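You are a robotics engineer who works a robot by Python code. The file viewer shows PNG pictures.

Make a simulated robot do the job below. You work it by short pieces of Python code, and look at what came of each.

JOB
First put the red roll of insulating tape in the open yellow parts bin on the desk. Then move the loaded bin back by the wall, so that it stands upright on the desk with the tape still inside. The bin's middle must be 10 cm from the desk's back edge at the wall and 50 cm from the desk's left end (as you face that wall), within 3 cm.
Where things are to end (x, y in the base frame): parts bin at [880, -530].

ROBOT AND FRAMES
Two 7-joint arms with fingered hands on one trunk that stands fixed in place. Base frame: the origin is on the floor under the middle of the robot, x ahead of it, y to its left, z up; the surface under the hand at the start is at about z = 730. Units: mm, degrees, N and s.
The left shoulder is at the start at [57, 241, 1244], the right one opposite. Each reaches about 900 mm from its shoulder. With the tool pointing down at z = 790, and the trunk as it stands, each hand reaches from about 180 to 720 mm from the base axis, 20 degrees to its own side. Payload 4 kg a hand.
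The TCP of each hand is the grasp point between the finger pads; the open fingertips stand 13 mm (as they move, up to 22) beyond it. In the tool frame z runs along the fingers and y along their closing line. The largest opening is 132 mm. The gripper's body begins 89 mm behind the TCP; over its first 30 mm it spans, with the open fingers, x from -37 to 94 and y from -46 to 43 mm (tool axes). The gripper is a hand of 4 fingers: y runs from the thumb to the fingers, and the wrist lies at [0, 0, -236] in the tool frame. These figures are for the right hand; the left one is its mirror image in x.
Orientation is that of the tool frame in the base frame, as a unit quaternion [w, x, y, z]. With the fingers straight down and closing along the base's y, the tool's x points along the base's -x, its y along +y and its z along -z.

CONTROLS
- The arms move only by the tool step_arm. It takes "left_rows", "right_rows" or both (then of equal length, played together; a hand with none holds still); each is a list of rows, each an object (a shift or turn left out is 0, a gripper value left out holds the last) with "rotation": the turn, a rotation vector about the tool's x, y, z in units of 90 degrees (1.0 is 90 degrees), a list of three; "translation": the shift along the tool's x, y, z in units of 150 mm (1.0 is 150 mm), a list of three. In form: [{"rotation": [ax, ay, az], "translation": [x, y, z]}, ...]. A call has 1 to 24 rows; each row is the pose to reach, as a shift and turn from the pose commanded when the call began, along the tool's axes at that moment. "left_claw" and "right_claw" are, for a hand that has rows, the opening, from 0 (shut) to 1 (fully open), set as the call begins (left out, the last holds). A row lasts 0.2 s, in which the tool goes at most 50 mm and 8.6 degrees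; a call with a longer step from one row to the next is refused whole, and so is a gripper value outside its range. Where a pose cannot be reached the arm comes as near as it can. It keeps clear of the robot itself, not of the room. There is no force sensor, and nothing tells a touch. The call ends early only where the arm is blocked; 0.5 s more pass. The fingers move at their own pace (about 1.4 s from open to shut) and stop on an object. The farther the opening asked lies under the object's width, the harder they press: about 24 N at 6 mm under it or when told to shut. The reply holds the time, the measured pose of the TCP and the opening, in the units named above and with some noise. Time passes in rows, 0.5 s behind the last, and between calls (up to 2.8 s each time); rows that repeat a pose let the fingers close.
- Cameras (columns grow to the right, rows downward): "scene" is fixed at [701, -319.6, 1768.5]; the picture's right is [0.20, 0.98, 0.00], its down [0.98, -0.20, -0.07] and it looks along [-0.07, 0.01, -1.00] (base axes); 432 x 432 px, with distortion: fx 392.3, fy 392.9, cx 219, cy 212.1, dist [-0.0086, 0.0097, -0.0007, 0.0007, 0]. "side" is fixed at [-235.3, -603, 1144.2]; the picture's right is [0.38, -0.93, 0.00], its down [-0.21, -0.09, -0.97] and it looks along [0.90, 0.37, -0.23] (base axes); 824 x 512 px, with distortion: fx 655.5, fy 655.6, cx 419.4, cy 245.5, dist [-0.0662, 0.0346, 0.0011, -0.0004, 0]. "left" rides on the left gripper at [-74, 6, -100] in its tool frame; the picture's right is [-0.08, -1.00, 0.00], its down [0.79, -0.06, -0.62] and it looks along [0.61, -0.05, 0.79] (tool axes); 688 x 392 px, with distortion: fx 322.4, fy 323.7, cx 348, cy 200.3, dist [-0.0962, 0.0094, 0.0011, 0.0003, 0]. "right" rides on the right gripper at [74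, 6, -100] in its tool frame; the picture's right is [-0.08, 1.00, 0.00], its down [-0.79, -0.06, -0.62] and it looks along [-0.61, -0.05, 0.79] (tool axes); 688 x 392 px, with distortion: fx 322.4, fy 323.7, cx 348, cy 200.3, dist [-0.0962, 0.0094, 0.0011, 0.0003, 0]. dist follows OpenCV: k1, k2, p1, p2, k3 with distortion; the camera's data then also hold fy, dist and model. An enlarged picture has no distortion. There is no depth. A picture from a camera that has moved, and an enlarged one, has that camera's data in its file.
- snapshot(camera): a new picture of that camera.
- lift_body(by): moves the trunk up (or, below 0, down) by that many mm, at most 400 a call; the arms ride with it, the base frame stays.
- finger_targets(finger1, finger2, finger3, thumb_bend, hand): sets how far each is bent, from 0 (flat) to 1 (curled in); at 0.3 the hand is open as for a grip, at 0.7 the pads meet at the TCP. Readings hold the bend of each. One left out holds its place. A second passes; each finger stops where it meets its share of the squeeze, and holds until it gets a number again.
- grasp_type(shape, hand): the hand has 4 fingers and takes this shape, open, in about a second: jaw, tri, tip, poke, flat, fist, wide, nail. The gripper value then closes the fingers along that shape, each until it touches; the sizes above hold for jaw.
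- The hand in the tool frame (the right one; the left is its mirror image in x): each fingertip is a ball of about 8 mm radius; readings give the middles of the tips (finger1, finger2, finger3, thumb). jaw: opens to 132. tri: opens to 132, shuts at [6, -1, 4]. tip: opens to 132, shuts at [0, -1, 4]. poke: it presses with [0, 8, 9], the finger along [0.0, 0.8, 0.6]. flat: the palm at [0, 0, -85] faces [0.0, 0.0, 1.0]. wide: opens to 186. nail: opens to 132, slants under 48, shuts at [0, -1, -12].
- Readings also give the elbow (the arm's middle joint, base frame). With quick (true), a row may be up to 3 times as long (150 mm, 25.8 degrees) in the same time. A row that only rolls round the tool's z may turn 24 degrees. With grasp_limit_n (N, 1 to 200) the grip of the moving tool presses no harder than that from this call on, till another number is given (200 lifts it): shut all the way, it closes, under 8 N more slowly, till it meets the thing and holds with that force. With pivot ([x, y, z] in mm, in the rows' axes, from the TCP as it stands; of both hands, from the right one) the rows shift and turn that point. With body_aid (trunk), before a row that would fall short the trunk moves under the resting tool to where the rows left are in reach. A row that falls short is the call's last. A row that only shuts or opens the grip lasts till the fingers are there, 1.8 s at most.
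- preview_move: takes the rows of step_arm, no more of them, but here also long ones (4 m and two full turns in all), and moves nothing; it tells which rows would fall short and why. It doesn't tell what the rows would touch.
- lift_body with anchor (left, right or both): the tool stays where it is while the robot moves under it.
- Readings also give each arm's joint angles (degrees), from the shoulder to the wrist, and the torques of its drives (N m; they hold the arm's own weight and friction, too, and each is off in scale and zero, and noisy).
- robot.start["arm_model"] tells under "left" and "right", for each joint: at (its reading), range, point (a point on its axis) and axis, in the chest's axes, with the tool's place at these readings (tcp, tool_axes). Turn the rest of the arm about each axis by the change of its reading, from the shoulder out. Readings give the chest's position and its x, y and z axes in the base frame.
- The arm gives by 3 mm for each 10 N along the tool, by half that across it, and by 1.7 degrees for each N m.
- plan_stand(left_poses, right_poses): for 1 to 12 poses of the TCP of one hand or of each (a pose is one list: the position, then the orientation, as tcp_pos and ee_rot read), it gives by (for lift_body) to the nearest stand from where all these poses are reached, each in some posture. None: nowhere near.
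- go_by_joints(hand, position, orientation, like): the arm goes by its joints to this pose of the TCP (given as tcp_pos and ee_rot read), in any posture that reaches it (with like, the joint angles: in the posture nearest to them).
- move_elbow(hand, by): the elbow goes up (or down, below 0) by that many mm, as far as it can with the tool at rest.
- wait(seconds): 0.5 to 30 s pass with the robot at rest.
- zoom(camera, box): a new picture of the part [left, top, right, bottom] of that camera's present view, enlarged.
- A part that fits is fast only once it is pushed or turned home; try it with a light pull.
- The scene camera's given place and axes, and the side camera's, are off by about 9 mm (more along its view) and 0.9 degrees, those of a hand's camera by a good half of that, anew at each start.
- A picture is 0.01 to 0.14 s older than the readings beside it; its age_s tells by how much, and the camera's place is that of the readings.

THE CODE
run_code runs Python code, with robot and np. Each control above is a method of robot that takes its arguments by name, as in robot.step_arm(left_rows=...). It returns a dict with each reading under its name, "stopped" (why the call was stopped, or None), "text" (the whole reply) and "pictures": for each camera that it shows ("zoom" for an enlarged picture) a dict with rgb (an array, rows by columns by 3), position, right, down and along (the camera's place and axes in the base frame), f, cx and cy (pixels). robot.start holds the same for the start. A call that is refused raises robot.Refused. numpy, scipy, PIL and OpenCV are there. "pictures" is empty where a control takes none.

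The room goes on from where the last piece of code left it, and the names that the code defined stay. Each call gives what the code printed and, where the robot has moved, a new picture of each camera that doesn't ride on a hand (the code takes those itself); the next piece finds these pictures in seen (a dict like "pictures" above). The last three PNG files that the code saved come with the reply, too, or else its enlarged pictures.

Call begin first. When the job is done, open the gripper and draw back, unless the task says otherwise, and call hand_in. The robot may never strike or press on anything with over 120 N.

Request:
begin()

```text
The code runs in /workdir/runs/start0.
time_s: 0.0
left_tcp_pos: [460.1, -22.3, 1080.3]
left_ee_rot: [0.0, -0.001, 1.0, 0.0]
left_finger_gap: 131.7
left_shape: jaw
left_bend: [0.3, 0.3, 0.3, 0.3]
left_fingertips: [[-22.8, 74.6, 4.6], [0.4, 73.6, 5.7], [23.1, 74.0, 5.8], [-0.5, -76.1, 3.9]]
left_joint angles: [122.2, 8.4, 65.7, 96.0, 120.1, 70.3, -14.3]
left_joint torques: [18.01, 2.91, 6.53, 0.09, 0.05, -0.15, -0.08]
left_elbow: [359.0, 264.2, 1409.0]
right_tcp_pos: [320.6, -422.6, 1092.7]
right_ee_rot: [0.0, 0.0, 1.0, 0.0]
right_finger_gap: 132.0
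right_shape: jaw
right_bend: [0.3, 0.3, 0.3, 0.3]
right_fingertips: [[23.2, 75.0, 5.3], [0.1, 74.9, 4.8], [-22.7, 73.9, 5.9], [-0.4, -74.8, 4.0]]
right_joint angles: [147.3, -16.3, -54.2, 130.6, -130.9, 51.5, 8.4]
right_joint torques: [14.53, -0.69, -2.3, -4.53, 0.11, 0.0, 0.06]
right_elbow: [259.4, -167.4, 1513.0]
trunk travel left (down, up): [-256.0, 95.0]
chest position: [37.1, 0.3, 1243.9]
chest axes: [[0.9997, 0.0004, -0.0261], [-0.0004, 1.0, 0.0], [0.0261, 0.0, 0.9997]]
at 0 s; pictures: scene, side
```

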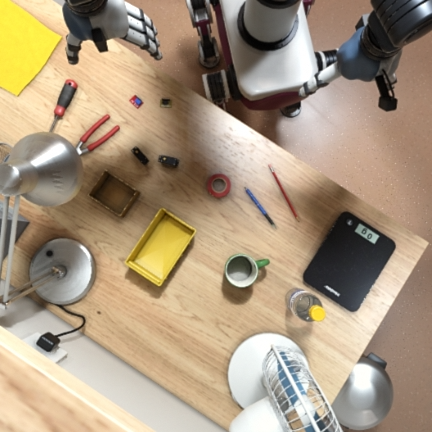

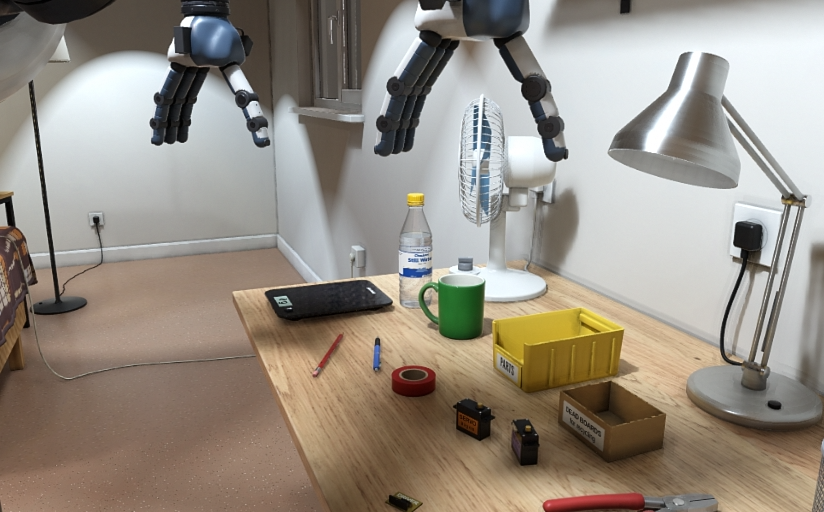

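```python
import numpy as np, cv2
from PIL import Image
print(robot.start.keys())
for k,v in robot.start['pictures'].items():
    print(k,{a:(b if a!='rgb' else b.shape) for a,b in v.items()})
print(robot.start['arm_model'])
z=robot.zoom(camera='scene',box=[100,150,280,330])
print({a:(b if a!='rgb' else b.shape) for a,b in z['pictures']['zoom'].items()})
Image.fromarray(z['pictures']['zoom']['rgb']).save('a.png')
s=robot.snapshot(camera='right'); Image.fromarray(s['pictures']['right']['rgb']).save('b.png')
s=robot.snapshot(camera='left'); Image.fromarray(s['pictures']['left']['rgb']).save('c.png')
print(s['text'])
```

```text
dict_keys(['stopped', 'text', 'time_s', 'left_tcp_pos', 'left_ee_rot', 'left_finger_gap', 'left_shape', 'left_bend', 'left_fingertips', 'left_joint angles', 'left_joint torques', 'left_elbow', 'right_tcp_pos', 'right_ee_rot', 'right_finger_gap', 'right_shape', 'right_bend', 'right_fingertips', 'right_joint angles', 'right_joint torques', 'right_elbow', 'trunk travel left (down, up)', 'chest position', 'chest axes', 'pictures', 'arm_model'])
scene {'position': array([ 701. , -319.6, 1768.5]), 'right': array([0.1992, 0.98  , 0.    ]), 'down': array([ 0.9773, -0.1987, -0.0732]), 'along': array([-0.0718,  0.0146, -0.9973]), 'f': 392.3, 'cx': 219.0, 'cy': 212.1, 'fy': 392.9, 'dist': array([-0.0086,  0.0097, -0.0007,  0.0007,  0.    ]), 'model': 'radial', 'age_s': 0.046, 'rgb': (432, 432, 3)}
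right {'position': array([ 247.1, -417.3, 1194.2]), 'right': array([7.640e-02, 9.971e-01, 3.000e-04]), 'down': array([ 0.7853, -0.0604,  0.6161]), 'along': array([ 0.6143, -0.0469, -0.7877]), 'f': 322.4, 'cx': 348.0, 'cy': 200.3, 'fy': 323.7, 'dist': array([-0.0962,  0.0094,  0.0011,  0.0003,  0.    ]), 'model': 'radial', 'age_s': 0.045, 'rgb': (392, 688, 3)}
left {'position': array([ 533.8,  -16.1, 1178.6]), 'right': array([ 7.960e-02, -9.969e-01,  9.000e-04]), 'down': array([-0.7851, -0.0622,  0.6162]), 'along': array([-0.6143, -0.0497, -0.7875]), 'f': 322.4, 'cx': 348.0, 'cy': 200.3, 'fy': 323.7, 'dist': array([-0.0962,  0.0094,  0.0011,  0.0003,  0.    ]), 'model': 'radial', 'age_s': 0.033, 'rgb': (392, 688, 3)}
side {'position': array([-235.3, -603. , 1144.2]), 'right': array([ 0.3792, -0.9253,  0.    ]), 'down': array([-0.2135, -0.0875, -0.973 ]), 'along': array([ 0.9003,  0.369 , -0.2307]), 'f': 655.5, 'cx': 419.4, 'cy': 245.5, 'fy': 655.6, 'dist': array([-0.0662,  0.0346,  0.0011, -0.0004,  0.    ]), 'model': 'radial', 'age_s': 0.034, 'rgb': (512, 824, 3)}
{'left': {'at': [122.17, 8.41, 65.67, 95.97, 120.06, 70.26, -14.33], 'range': [[-66.0, 170.0], [-23.0, 147.0], [-147.0, 147.0], [2.0, 144.0], [-164.0, 164.0], [-115.0, 115.0], [-172.0, 172.0]], 'point': [[20.0, 170.2, 0.0], [20.0, 241.2, 0.0], [106.2, 256.2, 54.2], [317.5, 263.9, 172.3], [368.5, 173.1, 153.8], [421.0, -23.3, 82.5], [422.4, -23.3, 27.5]], 'axis': [[0.0, -1.0, 0.0], [-0.5325, 0.0, 0.8465], [-0.8374, -0.1462, -0.5267], [0.4342, 0.4076, -0.8033], [-0.2433, 0.9117, 0.3311], [0.9682, 0.2489, 0.026], [-0.0269, 0.0002, 0.9996]], 'slides': [False, False, False, False, False, False, False], 'tcp': [427.3, -23.4, -153.8], 'tool_axes': [[-0.9996, -0.0014, -0.0269], [-0.0014, 1.0, -0.0002], [0.0269, -0.0002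, -0.9996]]}, 'right': {'at': [147.28, -16.29, -54.22, 130.56, -130.88, 51.47, 8.38], 'range': [[-66.0, 170.0], [-23.0, 147.0], [-147.0, 147.0], [2.0, 144.0], [-164.0, 164.0], [-115.0, 115.0], [-172.0, 172.0]], 'point': [[20.0, -170.2, 0.0], [20.0, -241.2, 0.0], [73.4, -212.3, 83.1], [216.8, -168.6, 273.3], [254.1, -256.0, 226.7], [282.0, -422.7, 93.2], [283.4, -422.7, 38.2]], 'axis': [[0.0, -1.0, 0.0], [0.8413, 0.0, -0.5406], [0.5189, 0.2806, 0.8075], [0.5939, 0.5612, -0.5766], [0.1297, -0.774, -0.6197], [0.989, 0.1455, 0.0252], [0.0255, -0.0001, -0.9997]], 'slides': [False, False, False, False, False, False, False], 'tcp': [288.1, -422.7, -143.1], 'tool_axes': [[-0.9997, 0.0002, -0.0255], [0.0002, 1.0, -0.0001], [0.0255, -0.0001, -0.9997]]}}
{'position': array([ 701. , -319.6, 1768.5]), 'right': array([0.1992, 0.98  , 0.    ]), 'down': array([ 0.9773, -0.1987, -0.0732]), 'along': array([-0.0718,  0.0146, -0.9973]), 'f': 939.8, 'cx': 285.7, 'cy': 148.9, 'age_s': 0.046, 'rgb': (432, 432, 3)}
taken
at 0 s; pictures: a.png, b.png, c.png
```

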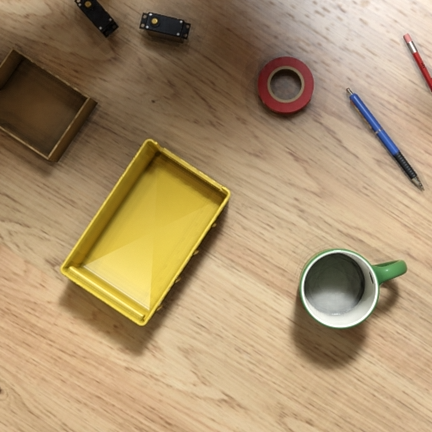

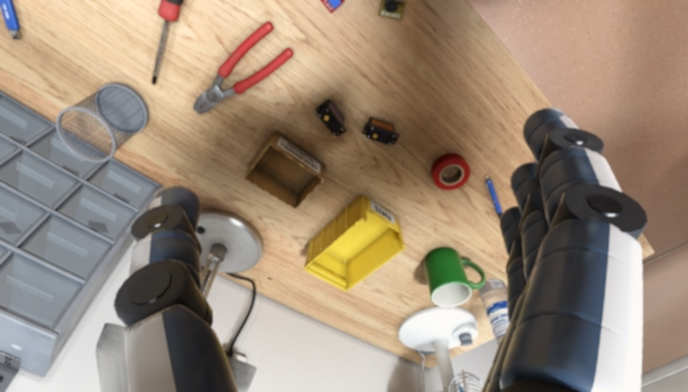

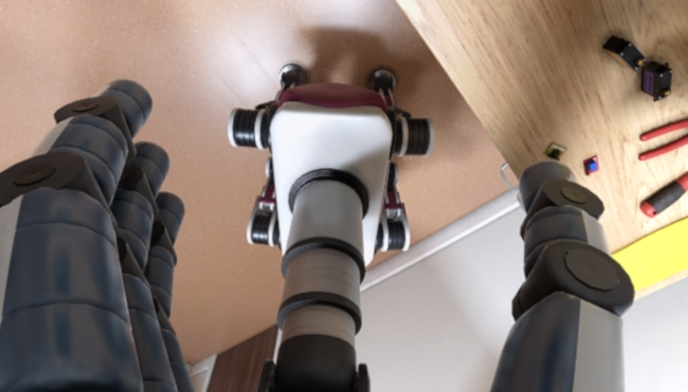

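```python
from scipy.spatial.transform import Rotation as Rot
def ray(p,uv):
    fx=p['f']; fy=p.get('fy',fx)
    K=np.array([[fx,0,p['cx']],[0,fy,p['cy']],[0,0,1.]])
    d=p.get('dist',None)
    if d is None: d=np.zeros(5)
    n=cv2.undistortPoints(np.array([[uv]],float),K,np.array(d,float))[0,0]
    v=n[0]*np.array(p['right'])+n[1]*np.array(p['down'])+np.array(p['along'])
    return np.array(p['position'],float),v/np.linalg.norm(v)
def onz(p,uv,z):
    o,v=ray(p,uv); return o+v*(z-o[2])/v[2]
def proj(p,X):
    X=np.atleast_2d(np.array(X,float))-np.array(p['position'])
    c=np.stack([X@np.array(p['right']),X@np.array(p['down']),X@np.array(p['along'])],1)
    fx=p['f']; fy=p.get('fy',fx)
    K=np.array([[fx,0,p['cx']],[0,fy,p['cy']],[0,0,1.]])
    d=p.get('dist',np.zeros(5))
    return cv2.projectPoints(c,np.zeros(3),np.zeros(3),K,np.array(d,float))[0][:,0]
def tri(*obs):
    A=np.zeros((3,3));b=np.zeros(3);rs=[]
    for p,uv in obs:
        o,v=ray(p,uv);M=np.eye(3)-np.outer(v,v);A+=M;b+=M@o;rs.append((o,M))
    X=np.linalg.solve(A,b)
    return X,[round(float(np.linalg.norm(M@(X-o))),1) for o,M in rs]
def save(p,name,s=1):
    im=Image.fromarray(p['rgb'])
    if s!=1: im=im.resize((int(im.width*s),int(im.height*s)),Image.LANCZOS)
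    im.save(name)
np.set_printoptions(precision=1,suppress=True)
P0=robot.start['pictures']
zs=z['pictures']['zoom']
z2=robot.zoom(camera='side',box=[370,280,690,479])['pictures']['zoom']; save(z2,'a.png')
z3=robot.zoom(camera='right',box=[280,130,500,300])['pictures']['zoom']; save(z3,'b.png')
save(P0['scene'],'c.png',2.4)
print(z2['rgb'].shape,z3['rgb'].shape)
```

```text
(511, 824, 3) (389, 688, 3)
at 0 s; pictures: a.png, b.png, c.png
```

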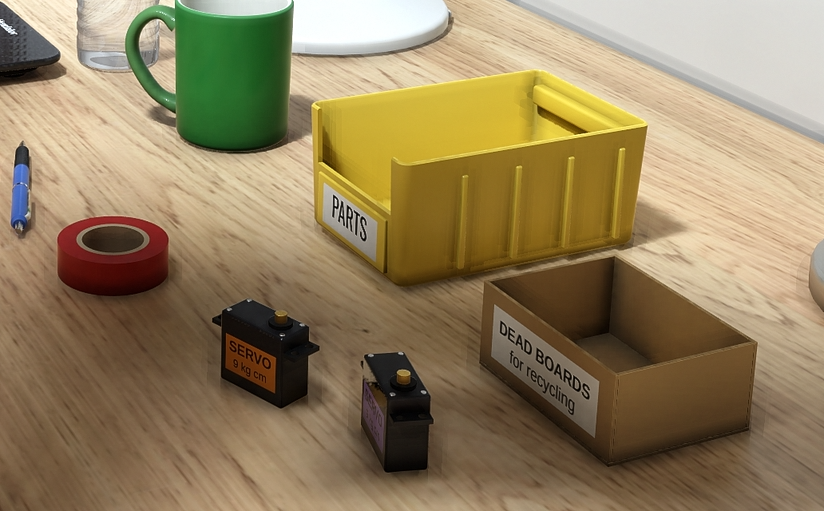

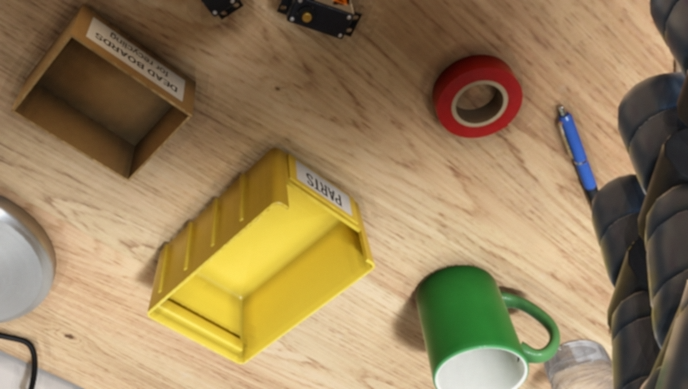

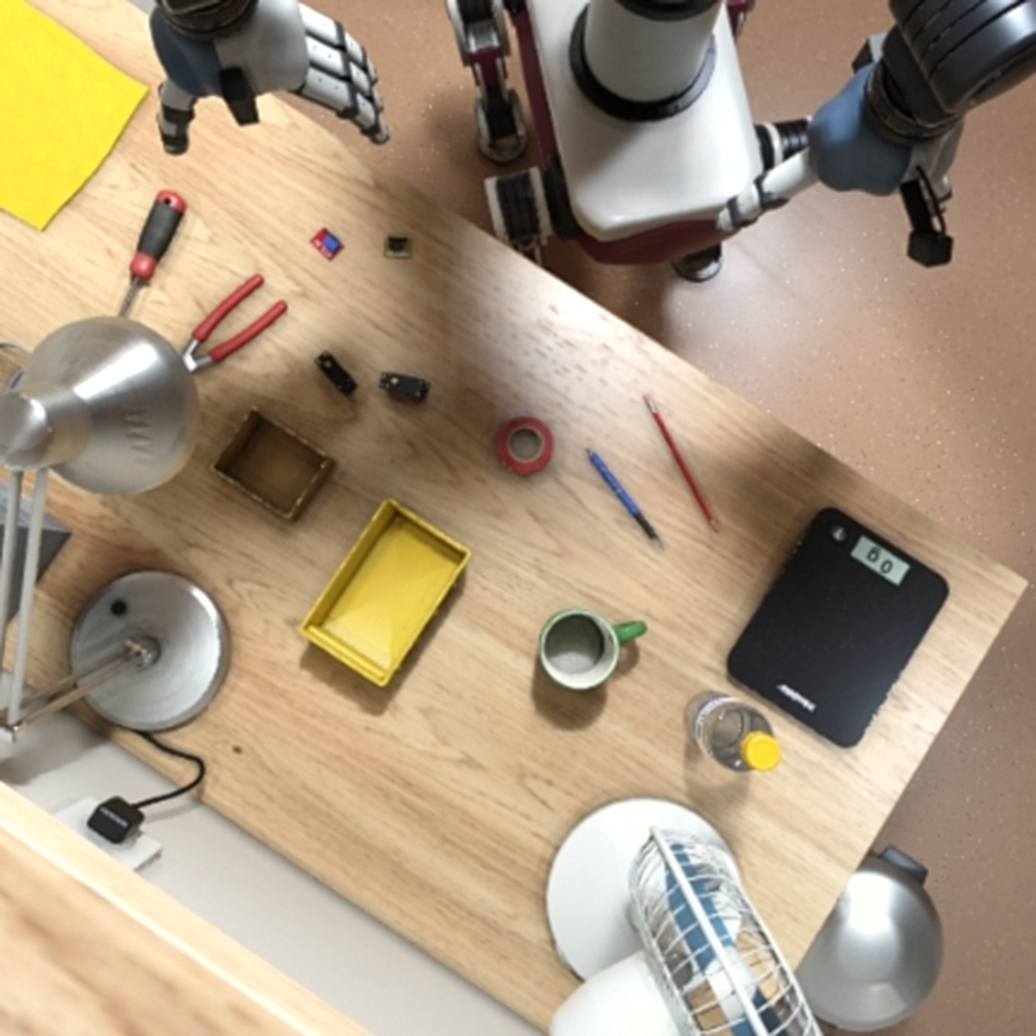

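```python
pts={'FR':[(150,140),(393,158),(284,205)],'FL':[(229,192),(315,103),(373,265)],'BL':[(143,324),(538,70),(243,362)],'BR':[(62,269),(647,123),(149,314)],'tape':[(286,84),(113,238),(479,102)]}
for k,v in pts.items():
    print(k,tri((zs,v[0]),(z2,v[1]),(z3,v[2])), tri((zs,v[0]),(z2,v[1]))[0],tri((zs,v[0]),(z3,v[2]))[0],tri((z2,v[1]),(z3,v[2]))[0])
sc=P0['scene']
for n,uv in {'front left corner':(1025,580),'left edge':(800,965),'front edge':(460,215),'back1':(205,803),'back2':(540,1030),'lampbase':(150,650),'fanbase':(645,895),'mug':(578,648),'plug':(115,820),'shade':(108,405)}.items():
    print(n,onz(sc,(np.array(uv)+.5)/2.4-.5,730))
print(proj(sc,[880,-530,730])*2.4,proj(P0['side'],[880,-530,730]))
print('pen tip',tri((zs,(348,90)),(z2,(20,236)),(z3,(560,105))))
```

```text
FR (array([ 592.2, -424.8,  810.5]), [15.3, 6.4, 9.0]) [ 593.  -429.1  812.2] [ 593.7 -428.1  807.6] [ 588.6 -417.6  811.2]
FL (array([ 660.3, -359. ,  809.5]), [12.4, 3.7, 9.0]) [ 661.5 -363.3  811. ] [ 661.4 -360.7  806.8] [ 655.7 -353.7  811.1]
BL (array([ 775.4, -469.8,  808.4]), [12.4, 2.7, 10.0]) [ 775.3 -474.5  810.7] [ 776.5 -471.4  806.1] [ 776.1 -463.6  806.6]
BR (array([ 706. , -541.4,  807.5]), [10.9, 2.1, 9.1]) [ 705.5 -545.5  810.1] [ 706.9 -542.9  805.2] [ 707.7 -536.1  805.2]
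tape (array([ 552.9, -277.2,  754.5]), [14.3, 5.9, 8.6]) [ 555.1 -281.   755. ] [ 554.2 -279.6  751.6] [ 547.  -272.1  757.9]
front left corner [811.7 218.1 730. ]
left edge [1162.8 -114.8  730. ]
front edge [ 283.9 -311.5  730. ]
back1 [ 868.8 -709.2  730. ]
back2 [1173.1 -400.9  730. ]
lampbase [ 695.  -739.5  730. ]
fanbase [1058.3 -262.1  730. ]
mug [ 786.  -279.1  730. ]
plug [ 867.3 -808.1  730. ]
shade [ 418.5 -739.2  730. ]
[[368.5 779.3]] [[624.6 337.2]]
pen tip (array([ 570.6, -210.8,  737.8]), [14.4, 5.6, 8.8])
at 0 s; pictures: none, as the robot has not moved
```

```python
sd=P0['side']
S=lambda u,v:((u+.5)/2.4-.5,(v+.5)/2.4-.5)
print('shade rim',tri((sc,S(108,405)),(sd,(674,168))))
print('shade top',tri((sc,S(12,425)),(sd,(704,55))))
print('lamp elbow',tri((sc,S(5,730)),(sd,(795,200))))
print('lamp base',tri((sc,S(140,652)),(sd,(755,372))))
print('bottle cap',tri((sc,S(761,751)),(sd,(415,195))))
print('mug top',tri((sc,S(578,648)),(sd,(462,279))))
print('fan top',tri((sc,S(735,935)),(sd,(484,96))))
print('plug',tri((sc,S(115,820)),(sd,(748,232))))
def quat(R):
    q=Rot.from_matrix(R).as_quat(); return [float(q[3]),float(q[0]),float(q[1]),float(q[2])]
def mat(q): return Rot.from_quat([q[1],q[2],q[3],q[0]]).as_matrix()
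def Rtool(yaw,tilt,flip=False):
    # tool z: down, tilted by tilt toward heading yaw; y: to the left of heading
    a=np.radians(yaw);t=np.radians(tilt)
    h=np.array([np.cos(a),np.sin(a),0]);y=np.array([-np.sin(a),np.cos(a),0])
    zz=h*np.sin(t)+np.array([0,0,-1])*np.cos(t)
    if flip:y=-y
    return np.stack([np.cross(y,zz),y,zz],1)
n=np.array([1,-1,0])/2**.5
for tilt in (0,20,30,45,60,75):
  for flip in (False,True):
    out=[]
    for back in (0,30,50):
        p=np.array([880,-530,780.])-n*back
        try:
            r=robot.plan_stand(right_poses=[list(map(float,p))+quat(Rtool(-45,tilt,flip))])
            out.append(r['text'])
        except Exception as e: out.append(str(e))
    print(tilt,flip,out)
```

```text
shade rim (array([ 510.4, -597. , 1067. ]), [5.6, 5.6])
shade top (array([ 542.9, -614.5, 1184.6]), [2.1, 2.1])
lamp elbow (array([ 736.2, -747.6, 1008. ]), [3.6, 3.6])
lamp base (array([ 695. , -724.1,  775.8]), [6.9, 6.9])
bottle cap (array([ 881.3, -145.1,  953.7]), [8.0, 8.0])
mug top (array([ 774.8, -275.4,  835. ]), [8.3, 8.3])
fan top (array([ 957.3, -237.6, 1134.9]), [5.7, 5.7])
plug (array([ 833.2, -704.2,  941.5]), [4.0, 4.0])
0 False ['by: None', 'by: None', 'by: None']
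0 True ['by: None', 'by: None', 'by: None']
20 False ['by: None', 'by: None', 'by: None']
20 True ['by: None', 'by: None', 'by: None']
30 False ['by: None', 'by: None', 'by: -200.0']
30 True ['by: None', 'by: None', 'by: -200.0']
45 False ['by: -200.0', 'by: -200.0', 'by: -200.0']
45 True ['by: -200.0', 'by: -200.0', 'by: -200.0']
60 False ['by: -200.0', 'by: -200.0', 'by: -200.0']
60 True ['by: -200.0', 'by: -200.0', 'by: -200.0']
75 False ['by: -200.0', 'by: -200.0', 'by: -200.0']
75 True ['by: -200.0', 'by: -200.0', 'by: -200.0']
at 0 s; pictures: scene, side
```

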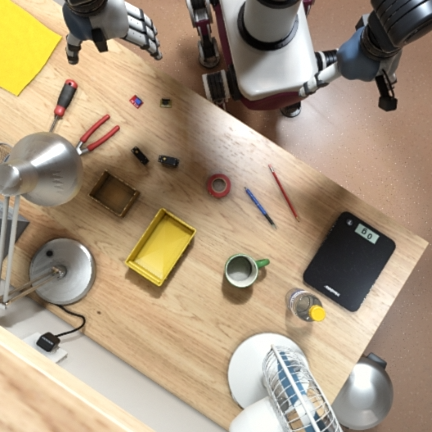

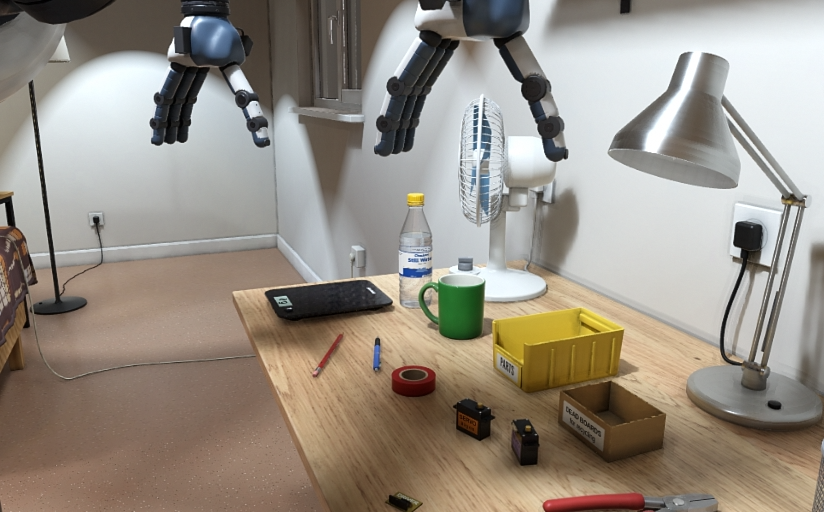

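```python
st={'r':robot.start}
def upd(r):
    if 'right_tcp_pos' in r: st['r']=r
    return r
def pose(h='right'):
    r=st['r']; return np.array(r[h+'_tcp_pos'],float),mat(r[h+'_ee_rot'])
def show(h='right'):
    r=st['r']
    print(h,'t',r['time_s'],'stop',r['stopped'],'pos',r[h+'_tcp_pos'],'q',r[h+'_ee_rot'],'gap',r[h+'_finger_gap'],'\n  J',r[h+'_joint angles'],'elbow',r[h+'_elbow'],'\n  T',r[h+'_joint torques'],'chest',r['chest position'])
def mkrows(p0,R0,way,step=30,ang=6):
    rows=[];pa,Ra=p0,R0
    for pb,Rb in way:
        pb=np.array(pb,float); Rb=Ra if Rb is None else Rb
        rv=Rot.from_matrix(Ra.T@Rb).as_rotvec()
        k=max(1,int(np.ceil(max(np.linalg.norm(pb-pa)/step,np.degrees(np.linalg.norm(rv))/ang))))
        for i in range(1,k+1):
            rows.append((pa+(pb-pa)*i/k,Ra@Rot.from_rotvec(rv*i/k).as_matrix()))
        pa,Ra=pb,Rb
    return rows
def rel(p0,R0,rows):
    return [{'translation':[float(x) for x in R0.T@(p-p0)/150],'rotation':[float(x) for x in Rot.from_matrix(R0.T@R).as_rotvec()/(np.pi/2)]} for p,R in rows]
cmd={}
def move(way,h='right',step=30,ang=6,claw=None,usecmd=False,**kw):
    p0,R0=cmd[h] if usecmd else pose(h)
    rows=mkrows(p0,R0,way,step,ang)
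    while rows:
        ch,rows=rows[:24],rows[24:]
        a={h+'_rows':rel(p0,R0,ch)}
        if claw is not None:a[h+'_claw']=claw
        r=upd(robot.step_arm(**a,**kw))
        p0,R0=ch[-1]; cmd[h]=(p0,R0)
        e=np.linalg.norm(pose(h)[0]-p0)
        if r['stopped'] or e>6:
            print('STOP',r['stopped'],e,r['text'][:400]);break
    show(h);return r
def prev(way,h='right',step=50,ang=8.5):
    p0,R0=pose(h); rows=mkrows(p0,R0,way,step,ang)
    if len(rows)>24: rows=[rows[int(round(i))] for i in np.linspace(0,len(rows)-1,24)]
    r=robot.preview_move(**{h+'_rows':rel(p0,R0,rows)}); print(r['text']); return r
def snap(c,name=None,s=1):
    p=robot.snapshot(camera=c)['pictures'][c]
    if name: save(p,name,s)
    return p
def zoom(c,box,name=None):
    p=robot.zoom(camera=c,box=[int(b) for b in box])['pictures']['zoom']
    if name: save(p,name)
    return p
prev([([400,250,1100],None)],'left')
prev([([500,-290,1000],Rtool(0,0))])
```

```text
every row is in reach
left fingertips at the last pose, as now bent (base frame): [[423.0, 323.0, 1094.0], [400.0, 323.0, 1094.0], [377.0, 323.0, 1094.0], [400.0, 173.0, 1095.0]]
every row is in reach
right fingertips at the last pose, as now bent (base frame): [[477.0, -216.0, 996.0], [500.0, -216.0, 996.0], [523.0, -216.0, 996.0], [500.0, -365.0, 997.0]]
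at 0 s; pictures: scene, side
```

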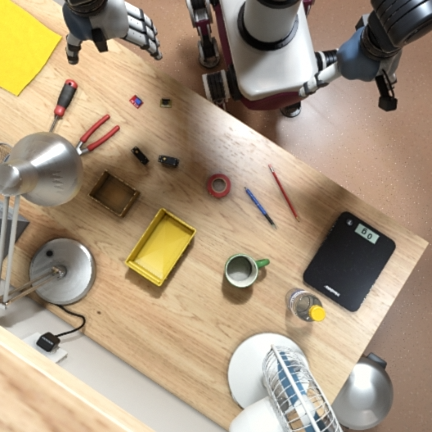

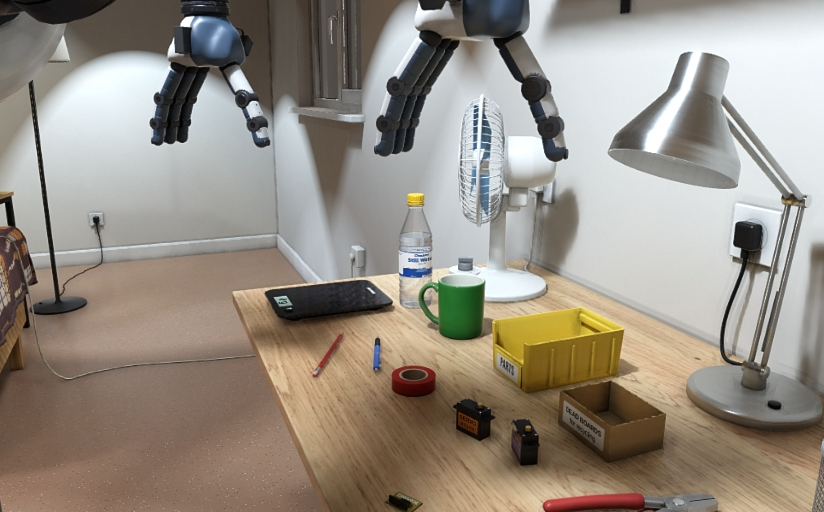

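```python
move([([400,250,1100],None)],'left')
move([([480,-280,1000],Rtool(0,0))])
h1=snap('right','a.png',1.5)
h1t=zoom('right',[250,60,470,185],'b.png')
```

```text
left t 2.5 stop None pos [398.0, 248.6, 1100.8] q [0.001, -0.001, 1.0, -0.001] gap 131.7 
  J [137.2, 55.2, 53.9, 126.4, 111.9, 78.8, -28.9] elbow [220.9, 509.4, 1386.7] 
  T [12.57, -5.15, 6.31, 1.15, 0.14, -0.04, 0.0] chest [37.3, -0.1, 1243.9]
right t 4.6 stop None pos [479.5, -279.4, 1001.6] q [-0.001, 0.0, 1.0, -0.001] gap 132.0 
  J [138.9, -16.1, -19.9, 110.7, -137.7, 38.8, 49.9] elbow [303.4, -155.5, 1470.9] 
  T [19.93, 0.88, -1.71, -4.17, 0.14, -0.06, -0.01] chest [35.9, -0.6, 1246.0]
at 5 s; pictures: scene, side, a.png, b.png
```

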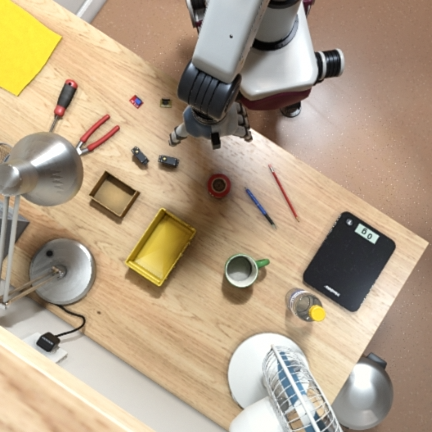

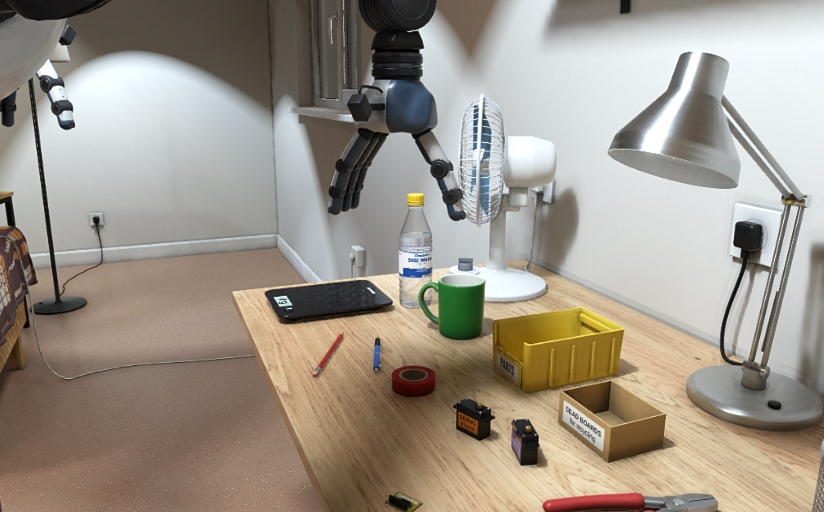

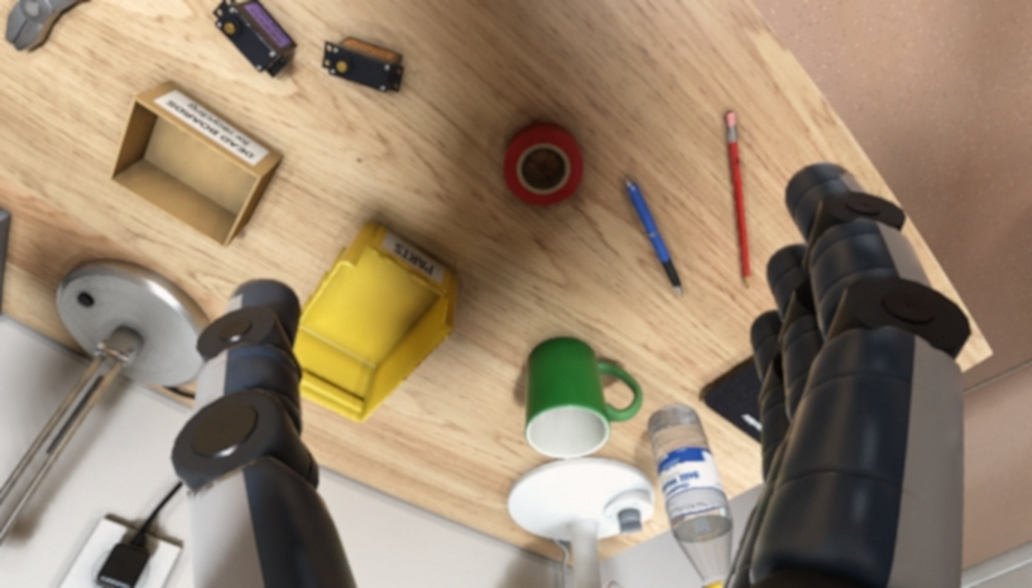

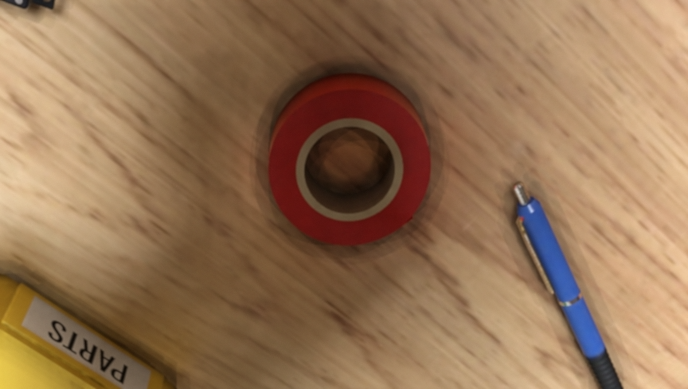

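```python
print(tri((h1t,(350,169)),(z3,(479,102))), onz(h1t,(350,169),750))
print(np.linalg.norm(onz(h1t,(269,165),750)-onz(h1t,(431,165),750)))
r=upd(robot.lift_body(by=-100,anchor='both')); print(r['text'])
```

```text
(array([ 555.1, -267.3,  746.5]), [0.7, 0.7]) [ 554.2 -267.8  750. ]
61.469070872720785
time_s: 5.7
left_tcp_pos: [398.2, 248.4, 1099.8]
left_ee_rot: [0.001, -0.001, 1.0, 0.0]
left_finger_gap: 131.7
left_shape: jaw
left_bend: [0.3, 0.3, 0.3, 0.3]
left_fingertips: [[-22.8, 74.6, 4.6], [0.4, 73.6, 5.7], [23.1, 74.0, 5.8], [-0.5, -76.1, 3.9]]
left_joint angles: [138.8, 55.5, 55.4, 126.2, 113.4, 80.8, -29.0]
left_joint torques: [12.42, -5.27, 5.58, 0.77, 0.01, -0.08, -0.05]
left_elbow: [220.1, 509.8, 1376.4]
right_tcp_pos: [479.9, -280.1, 1002.3]
right_ee_rot: [0.0, 0.0, 1.0, 0.0]
right_finger_gap: 132.0
right_shape: jaw
right_bend: [0.3, 0.3, 0.3, 0.3]
right_fingertips: [[23.2, 75.0, 5.3], [0.1, 74.9, 4.8], [-22.7, 73.9, 5.9], [-0.4, -74.8, 4.0]]
right_joint angles: [141.8, -16.5, -20.2, 111.6, -138.6, 40.2, 50.2]
right_joint torques: [18.84, 1.53, -1.8, -5.0, 0.13, -0.02, -0.01]
right_elbow: [298.7, -151.9, 1465.7]
right hand out of reach, approached as far as the arm can: row 1
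trunk travel left (down, up): [-241.0, 110.0]
chest position: [40.3, 0.1, 1231.5]
chest axes: [[0.9993, 0.0, -0.038], [0.0, 1.0, 0.0], [0.038, 0.0, 0.9993]]
at 6 s; pictures: scene, side
```

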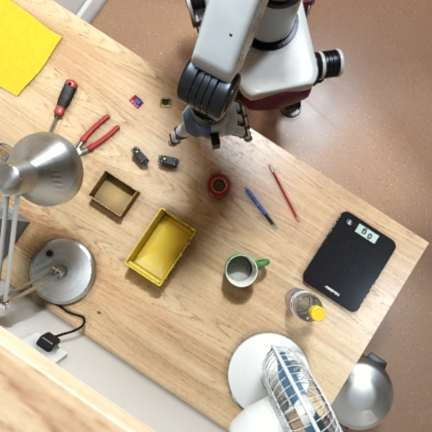

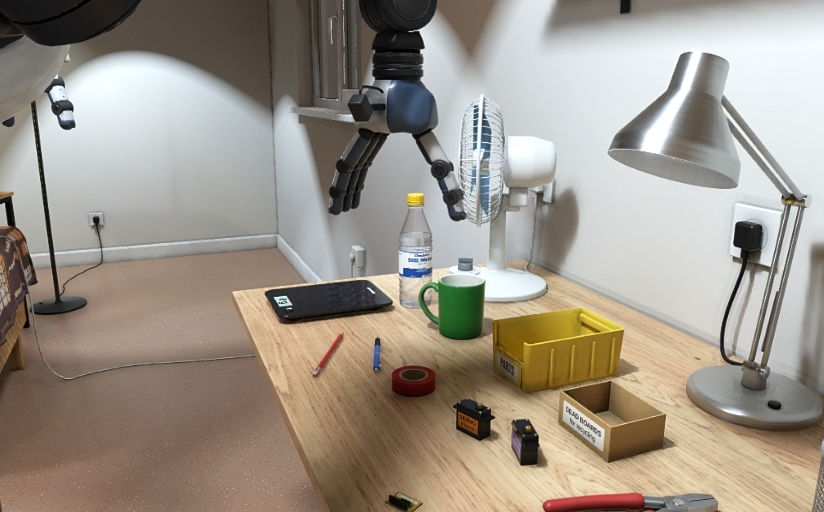

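```python
r=upd(robot.lift_body(by=-100)); show();show('left');print(r['chest axes'],r['trunk travel left (down, up)'])
h2=snap('right','a.png',1.5)
```

```text
right t 7.5 stop None pos [479.3, -280.4, 901.8] q [0.001, 0.0, 1.0, 0.0] gap 132.0 
  J [159.4, -14.3, -16.8, 122.3, -140.0, 33.8, 48.4] elbow [318.6, -164.2, 1389.9] 
  T [16.38, 1.04, -1.27, -4.48, 0.06, 0.03, 0.08] chest [90.0, -1.5, 1131.4]
left t 7.5 stop None pos [398.9, 248.6, 1000.2] q [0.0, -0.001, 1.0, 0.0] gap 131.7 
  J [158.1, 58.4, 51.2, 135.0, 116.0, 80.0, -25.0] elbow [239.2, 522.7, 1280.5] 
  T [10.17, -5.89, 5.71, 0.6, 0.02, -0.15, -0.03] chest [90.0, -1.5, 1131.4]
[[0.9736, 0.0001, -0.2281], [0.0, 1.0, 0.0004], [0.2281, -0.0003, 0.9736]] [-141.0, 210.0]
at 8 s; pictures: scene, side, a.png
```

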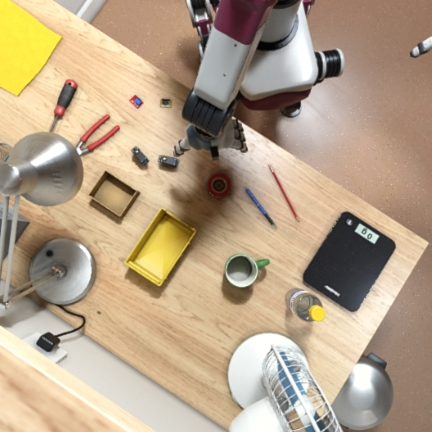

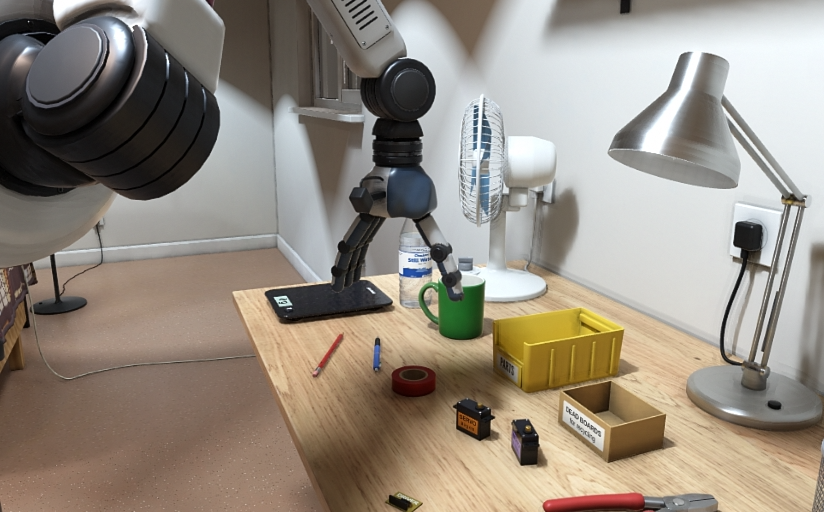

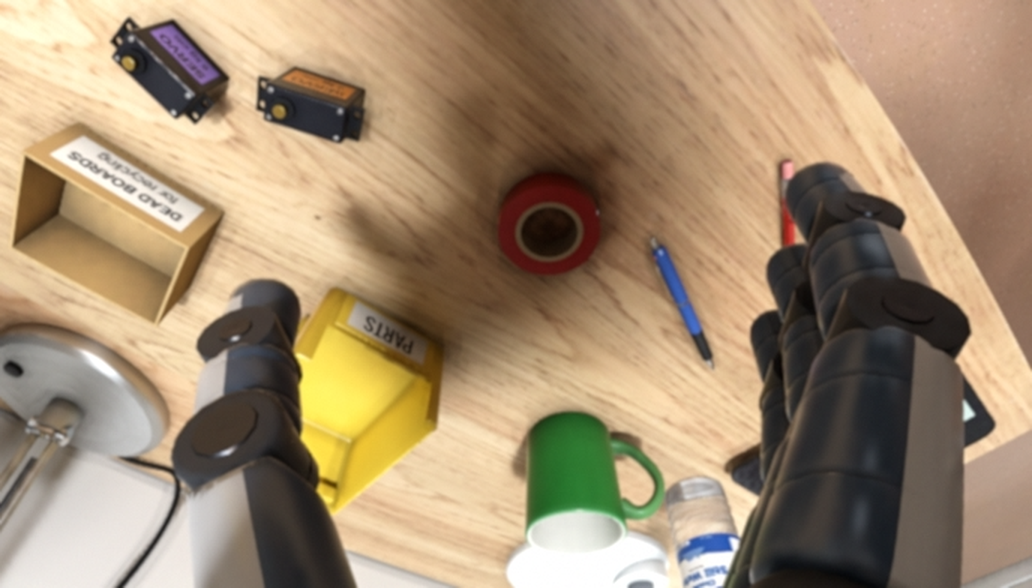

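```python
views=[('h1',h1),('h2',h2)]
R45=Rtool(45,0)
prev([([554,-268,900],R45),([554,-268,745],R45),([554,-268,860],R45),([683,-440,860],R45),([683,-440,750],R45)])
print(robot.plan_stand(right_poses=[[554,-268,745]+quat(R45),[683,-440,860]+quat(R45),[683,-440,750]+quat(R45)])['text'])
```

```text
every row is in reach
right fingertips at the last pose, as now bent (base frame): [[614.0, -404.0, 744.0], [631.0, -387.0, 744.0], [647.0, -371.0, 744.0], [736.0, -493.0, 745.0]]
by: -100.0
at 8 s; pictures: scene, side
```

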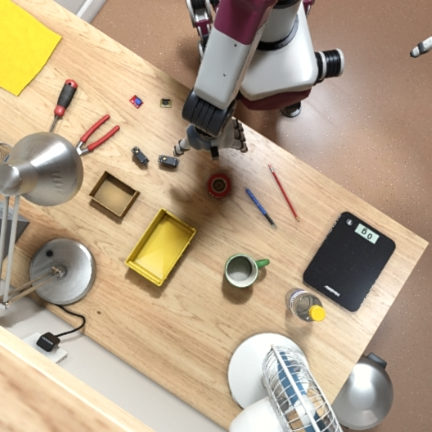

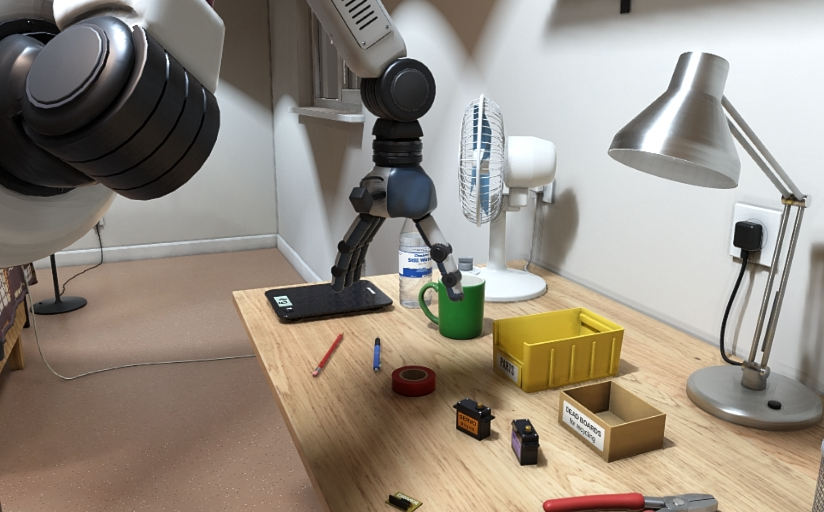

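```python
def view(name):
    p=snap('right'); p=dict(p); p['tcp']=pose()[0]; p['R']=pose()[1]; views.append((name,p)); return p
move([([560,-330,900],Rtool(-45,0))]); v=view('m45'); save(v,'a.png',1.5)
move([([600,-380,890],Rtool(0,0))]); v=view('y0')
move([([640,-400,890],R45)]); v=view('p45'); save(v,'b.png',1.5)
move([([554,-268,870],R45)]); v=view('p45t'); save(v,'c.png',1.5)
```

```text
right t 9.8 stop None pos [560.3, -328.4, 900.7] q [0.0, 0.382, 0.924, -0.002] gap 132.0 
  J [146.0, -15.8, -30.6, 102.8, -134.5, 47.9, 88.8] elbow [373.8, -161.5, 1335.2] 
  T [20.22, 0.18, -2.19, -4.49, 0.22, -0.1, -0.05] chest [89.0, 0.0, 1130.8]
right t 11.9 stop None pos [600.3, -381.6, 889.9] q [-0.001, 0.0, 1.0, 0.003] gap 132.0 
  J [141.2, -4.6, -29.8, 89.7, -144.5, 49.1, 48.9] elbow [396.7, -229.0, 1318.5] 
  T [23.37, -0.73, -1.24, -5.37, 0.16, -0.12, 0.04] chest [89.1, 0.1, 1130.4]
right t 14.2 stop None pos [640.1, -400.9, 888.8] q [0.001, -0.381, 0.924, 0.0] gap 132.0 
  J [135.7, -3.4, -34.0, 77.7, -142.8, 56.1, 5.2] elbow [415.6, -237.7, 1286.7] 
  T [24.58, -1.19, -1.98, -5.65, 0.1, -0.09, 0.07] chest [91.3, 0.3, 1128.4]
right t 15.9 stop None pos [554.8, -268.4, 869.9] q [0.0, -0.383, 0.924, -0.002] gap 132.0 
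  J [148.5, -16.3, -18.6, 106.3, -139.4, 39.1, 9.1] elbow [367.8, -155.2, 1337.8] 
  T [20.01, 1.37, -1.87, -4.69, -0.01, 0.07, 0.08] chest [92.1, 0.3, 1127.8]
at 16 s; pictures: scene, side, a.png, b.png, c.png
```

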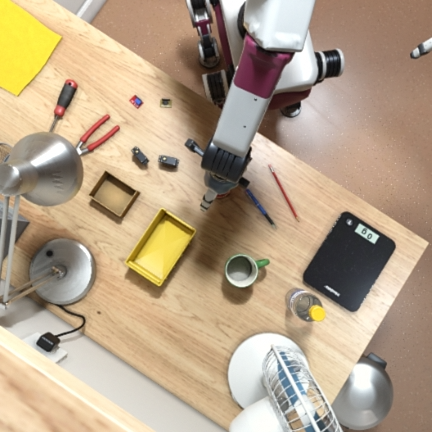

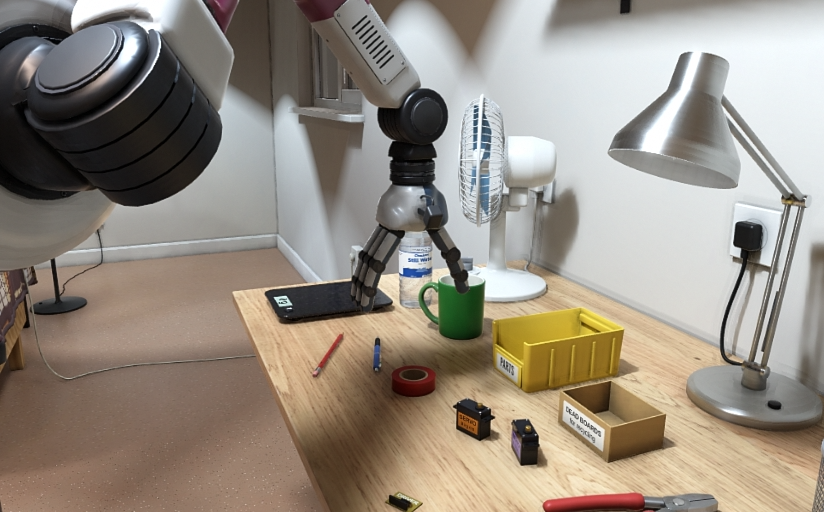

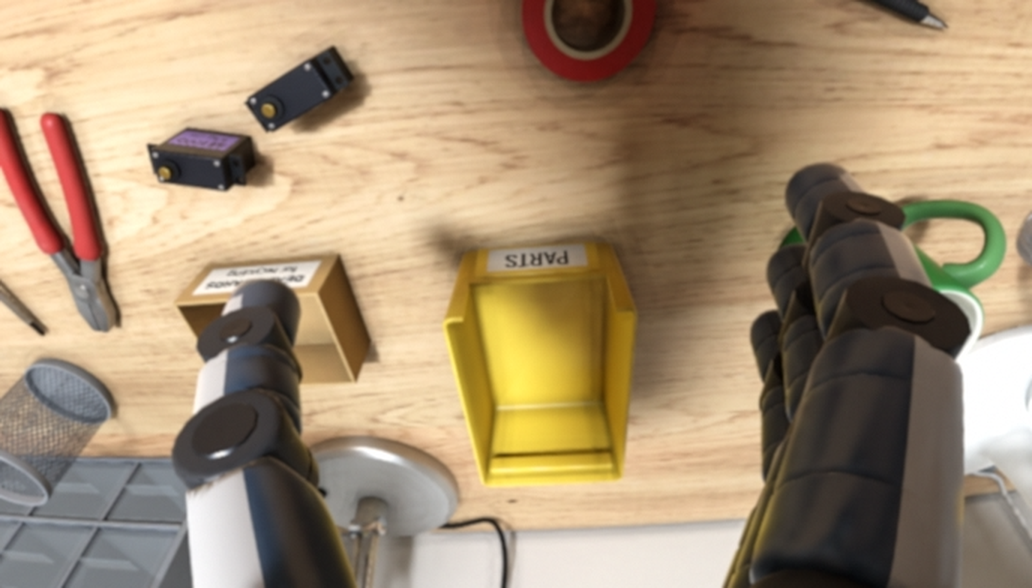

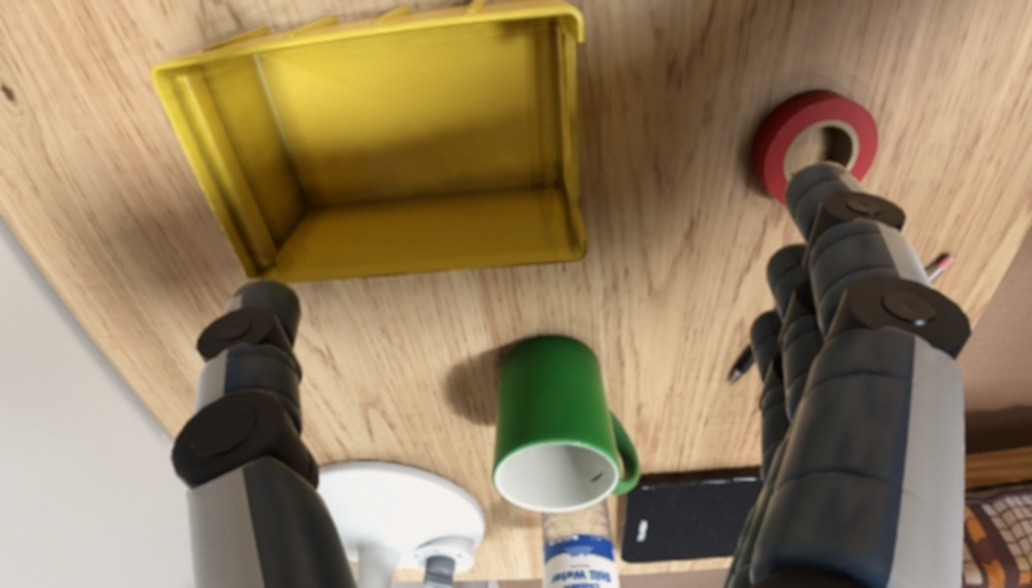

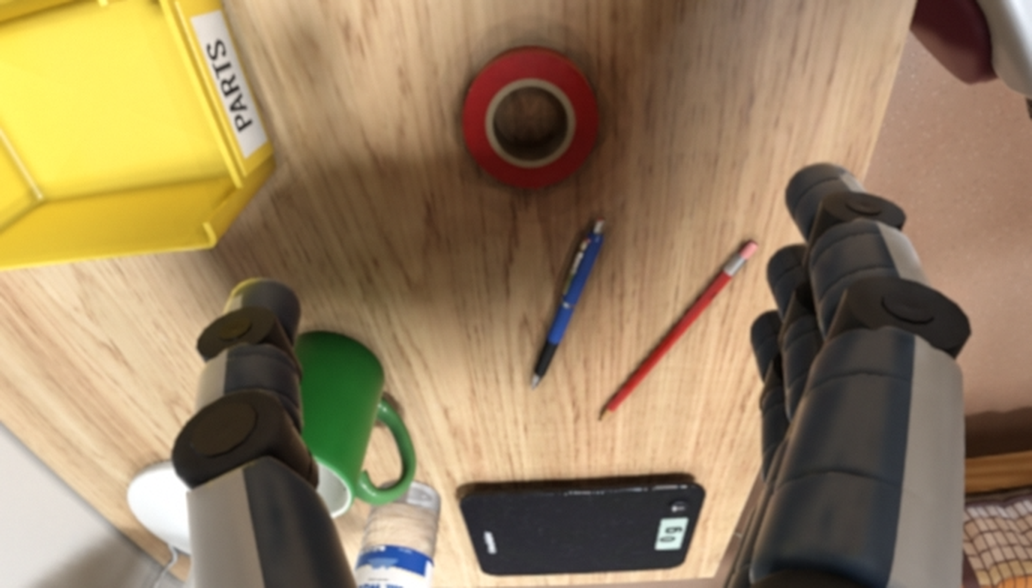

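```python
from scipy.optimize import least_squares
views=[('h0',P0['right'])]+views
X0,X1,Y0,Y1=300,1150,-800,100
def ortho(p,zz=730,res=1.0):
    xs=np.arange(X0,X1,res);ys=np.arange(Y0,Y1,res)
    G=np.stack(np.meshgrid(xs,ys,indexing='ij'),-1).reshape(-1,2)
    X=np.c_[G,np.full(len(G),zz)]-p['position']
    c=np.stack([X@p['right'],X@p['down'],X@p['along']],1)
    x=c[:,0]/c[:,2];y=c[:,1]/c[:,2];r2=x*x+y*y
    k1,k2,p1,p2,k3=p.get('dist',np.zeros(5))
    f=1+k1*r2+k2*r2*r2
    u=p['f']*(x*f+2*p1*x*y+p2*(r2+2*x*x))+p['cx'];v=p.get('fy',p['f'])*(y*f+p1*(r2+2*y*y)+2*p2*x*y)+p['cy']
    bad=(c[:,2]<10)|(r2>2.5);u[bad]=-10
    u=u.reshape(len(xs),len(ys)).astype('f4');v=v.reshape(len(xs),len(ys)).astype('f4')
    return cv2.remap(p['rgb'],u,v,cv2.INTER_LINEAR)
def woodmask(im):
    h=cv2.cvtColor(im,cv2.COLOR_RGB2HSV)
    m=(h[...,0]>=8)&(h[...,0]<=21)&(h[...,1]>40)&(h[...,1]<150)&(h[...,2]>70)
    return cv2.morphologyEx(m.astype('u1'),cv2.MORPH_CLOSE,np.ones((5,5)))
def hp(im):
    g=np.log(cv2.cvtColor(im,cv2.COLOR_RGB2GRAY).astype('f4')+5)
    return cv2.GaussianBlur(g,(0,0),1.2)-cv2.GaussianBlur(g,(0,0),5)
def prep(p,zz=730):
    o=ortho(p,zz); return hp(o),cv2.erode(woodmask(o),np.ones((55,55)))
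def match(a,b,pa,pb,S=14,thr=0.7,zz=730):
    out=[];W=22
    for i in range(60,a[0].shape[0]-60,24):
        for j in range(60,a[0].shape[1]-60,24):
            if not(a[1][i,j] and b[1][i,j]):continue
            if (X0+i-Y0-j)/2**.5<460: continue
            t=a[0][i-W:i+W+1,j-W:j+W+1];s=b[0][i-W-S:i+W+S+1,j-W-S:j+W+S+1]
            c=cv2.matchTemplate(s,t,cv2.TM_CCOEFF_NORMED);y,x=np.unravel_index(c.argmax(),c.shape)
            if c[y,x]<thr or min(x,y)==0 or max(x,y)==2*S:continue
            dy=.5*(c[y-1,x]-c[y+1,x])/(c[y-1,x]-2*c[y,x]+c[y+1,x]);dx=.5*(c[y,x-1]-c[y,x+1])/(c[y,x-1]-2*c[y,x]+c[y,x+1])
            out.append((proj(pa,[X0+i,Y0+j,zz])[0],proj(pb,[X0+i+y+dy-S,Y0+j+x+dx-S,zz])[0]))
    return out
pre=[prep(p) for _,p in views]
M={}
for i in range(len(views)):
    for j in range(i+1,len(views)):
        m=match(pre[i],pre[j],views[i][1],views[j][1])
        if m:M[i,j]=m
print({k:len(v) for k,v in M.items()})
def corr(p,x):
    q=dict(p);C=np.stack([p['right'],p['down'],p['along']],1)
    q['position']=p['position']+C@x[:3];C2=C@Rot.from_rotvec(np.radians(x[3:6])).as_matrix()
    q['right'],q['down'],q['along']=C2.T;return q
def onzN(p,uv,zz):
    K=np.array([[p['f'],0,p['cx']],[0,p.get('fy',p['f']),p['cy']],[0,0,1.]])
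    n=cv2.undistortPointsIter(np.array(uv,float).reshape(-1,1,2),K,np.array(p.get('dist',np.zeros(5)),float),None,None,(3,30,1e-9))[:,0]
    v=n[:,:1]*p['right']+n[:,1:]*p['down']+p['along']
    return p['position']+v*((zz-p['position'][2])/v[:,2:])
def res(x):
    cs=[corr(corr(p,x[:6]),x[7+6*i:13+6*i]) for i,(_,p) in enumerate(views)]
    r=[]
    for (i,j),m in M.items():
        m=np.array(m);r.append((onzN(cs[i],m[:,0],x[6])-onzN(cs[j],m[:,1],x[6]))[:,:2].ravel()/1.0)
    r.append(x[:3]/4);r.append(x[3:6]/.5)
    r.append((x[7:].reshape(-1,6)/[.5,.5,.5,.12,.12,.12]).ravel())
    return np.concatenate(r)
x0=np.zeros(7+6*len(views));x0[6]=730
sol=least_squares(res,x0,loss='soft_l1')
np.set_printoptions(precision=2,suppress=True)
print(sol.x[:7],np.median(abs(res(x0))),np.median(abs(sol.fun)));print(np.sqrt(np.diag(np.linalg.inv(sol.jac.T@sol.jac)))[:7])
print(sol.x[7:].reshape(-1,6))
```

```text
{(0, 1): 118, (0, 2): 94, (0, 3): 55, (0, 4): 81, (0, 5): 43, (0, 6): 52, (1, 2): 120, (1, 3): 52, (1, 4): 80, (1, 5): 36, (1, 6): 74, (2, 3): 39, (2, 4): 68, (2, 5): 30, (2, 6): 64, (3, 4): 30, (3, 5): 17, (3, 6): 21, (4, 5): 30, (4, 6): 47, (5, 6): 25}
[ -2.3   -3.21  -2.39   0.19  -0.4    0.22 728.47] 2.15680645040635 0.23314223377198573
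[0.72 3.3  4.17 0.07 0.1  0.14 5.31]
[[ 0.3   0.66  0.18  0.04 -0.    0.  ]
 [-0.89 -0.05  0.08  0.08  0.02  0.01]
 [-0.89  0.21 -1.01 -0.1  -0.03  0.05]
 [ 0.34 -0.6   0.39 -0.07  0.07  0.02]
 [ 0.1  -0.11 -1.15 -0.05 -0.03 -0.06]
 [-0.15 -1.4   0.26  0.07 -0.13  0.05]
 [ 0.48  0.6   0.09  0.03  0.04 -0.08]]
at 16 s; pictures: none, as the robot has not moved
```

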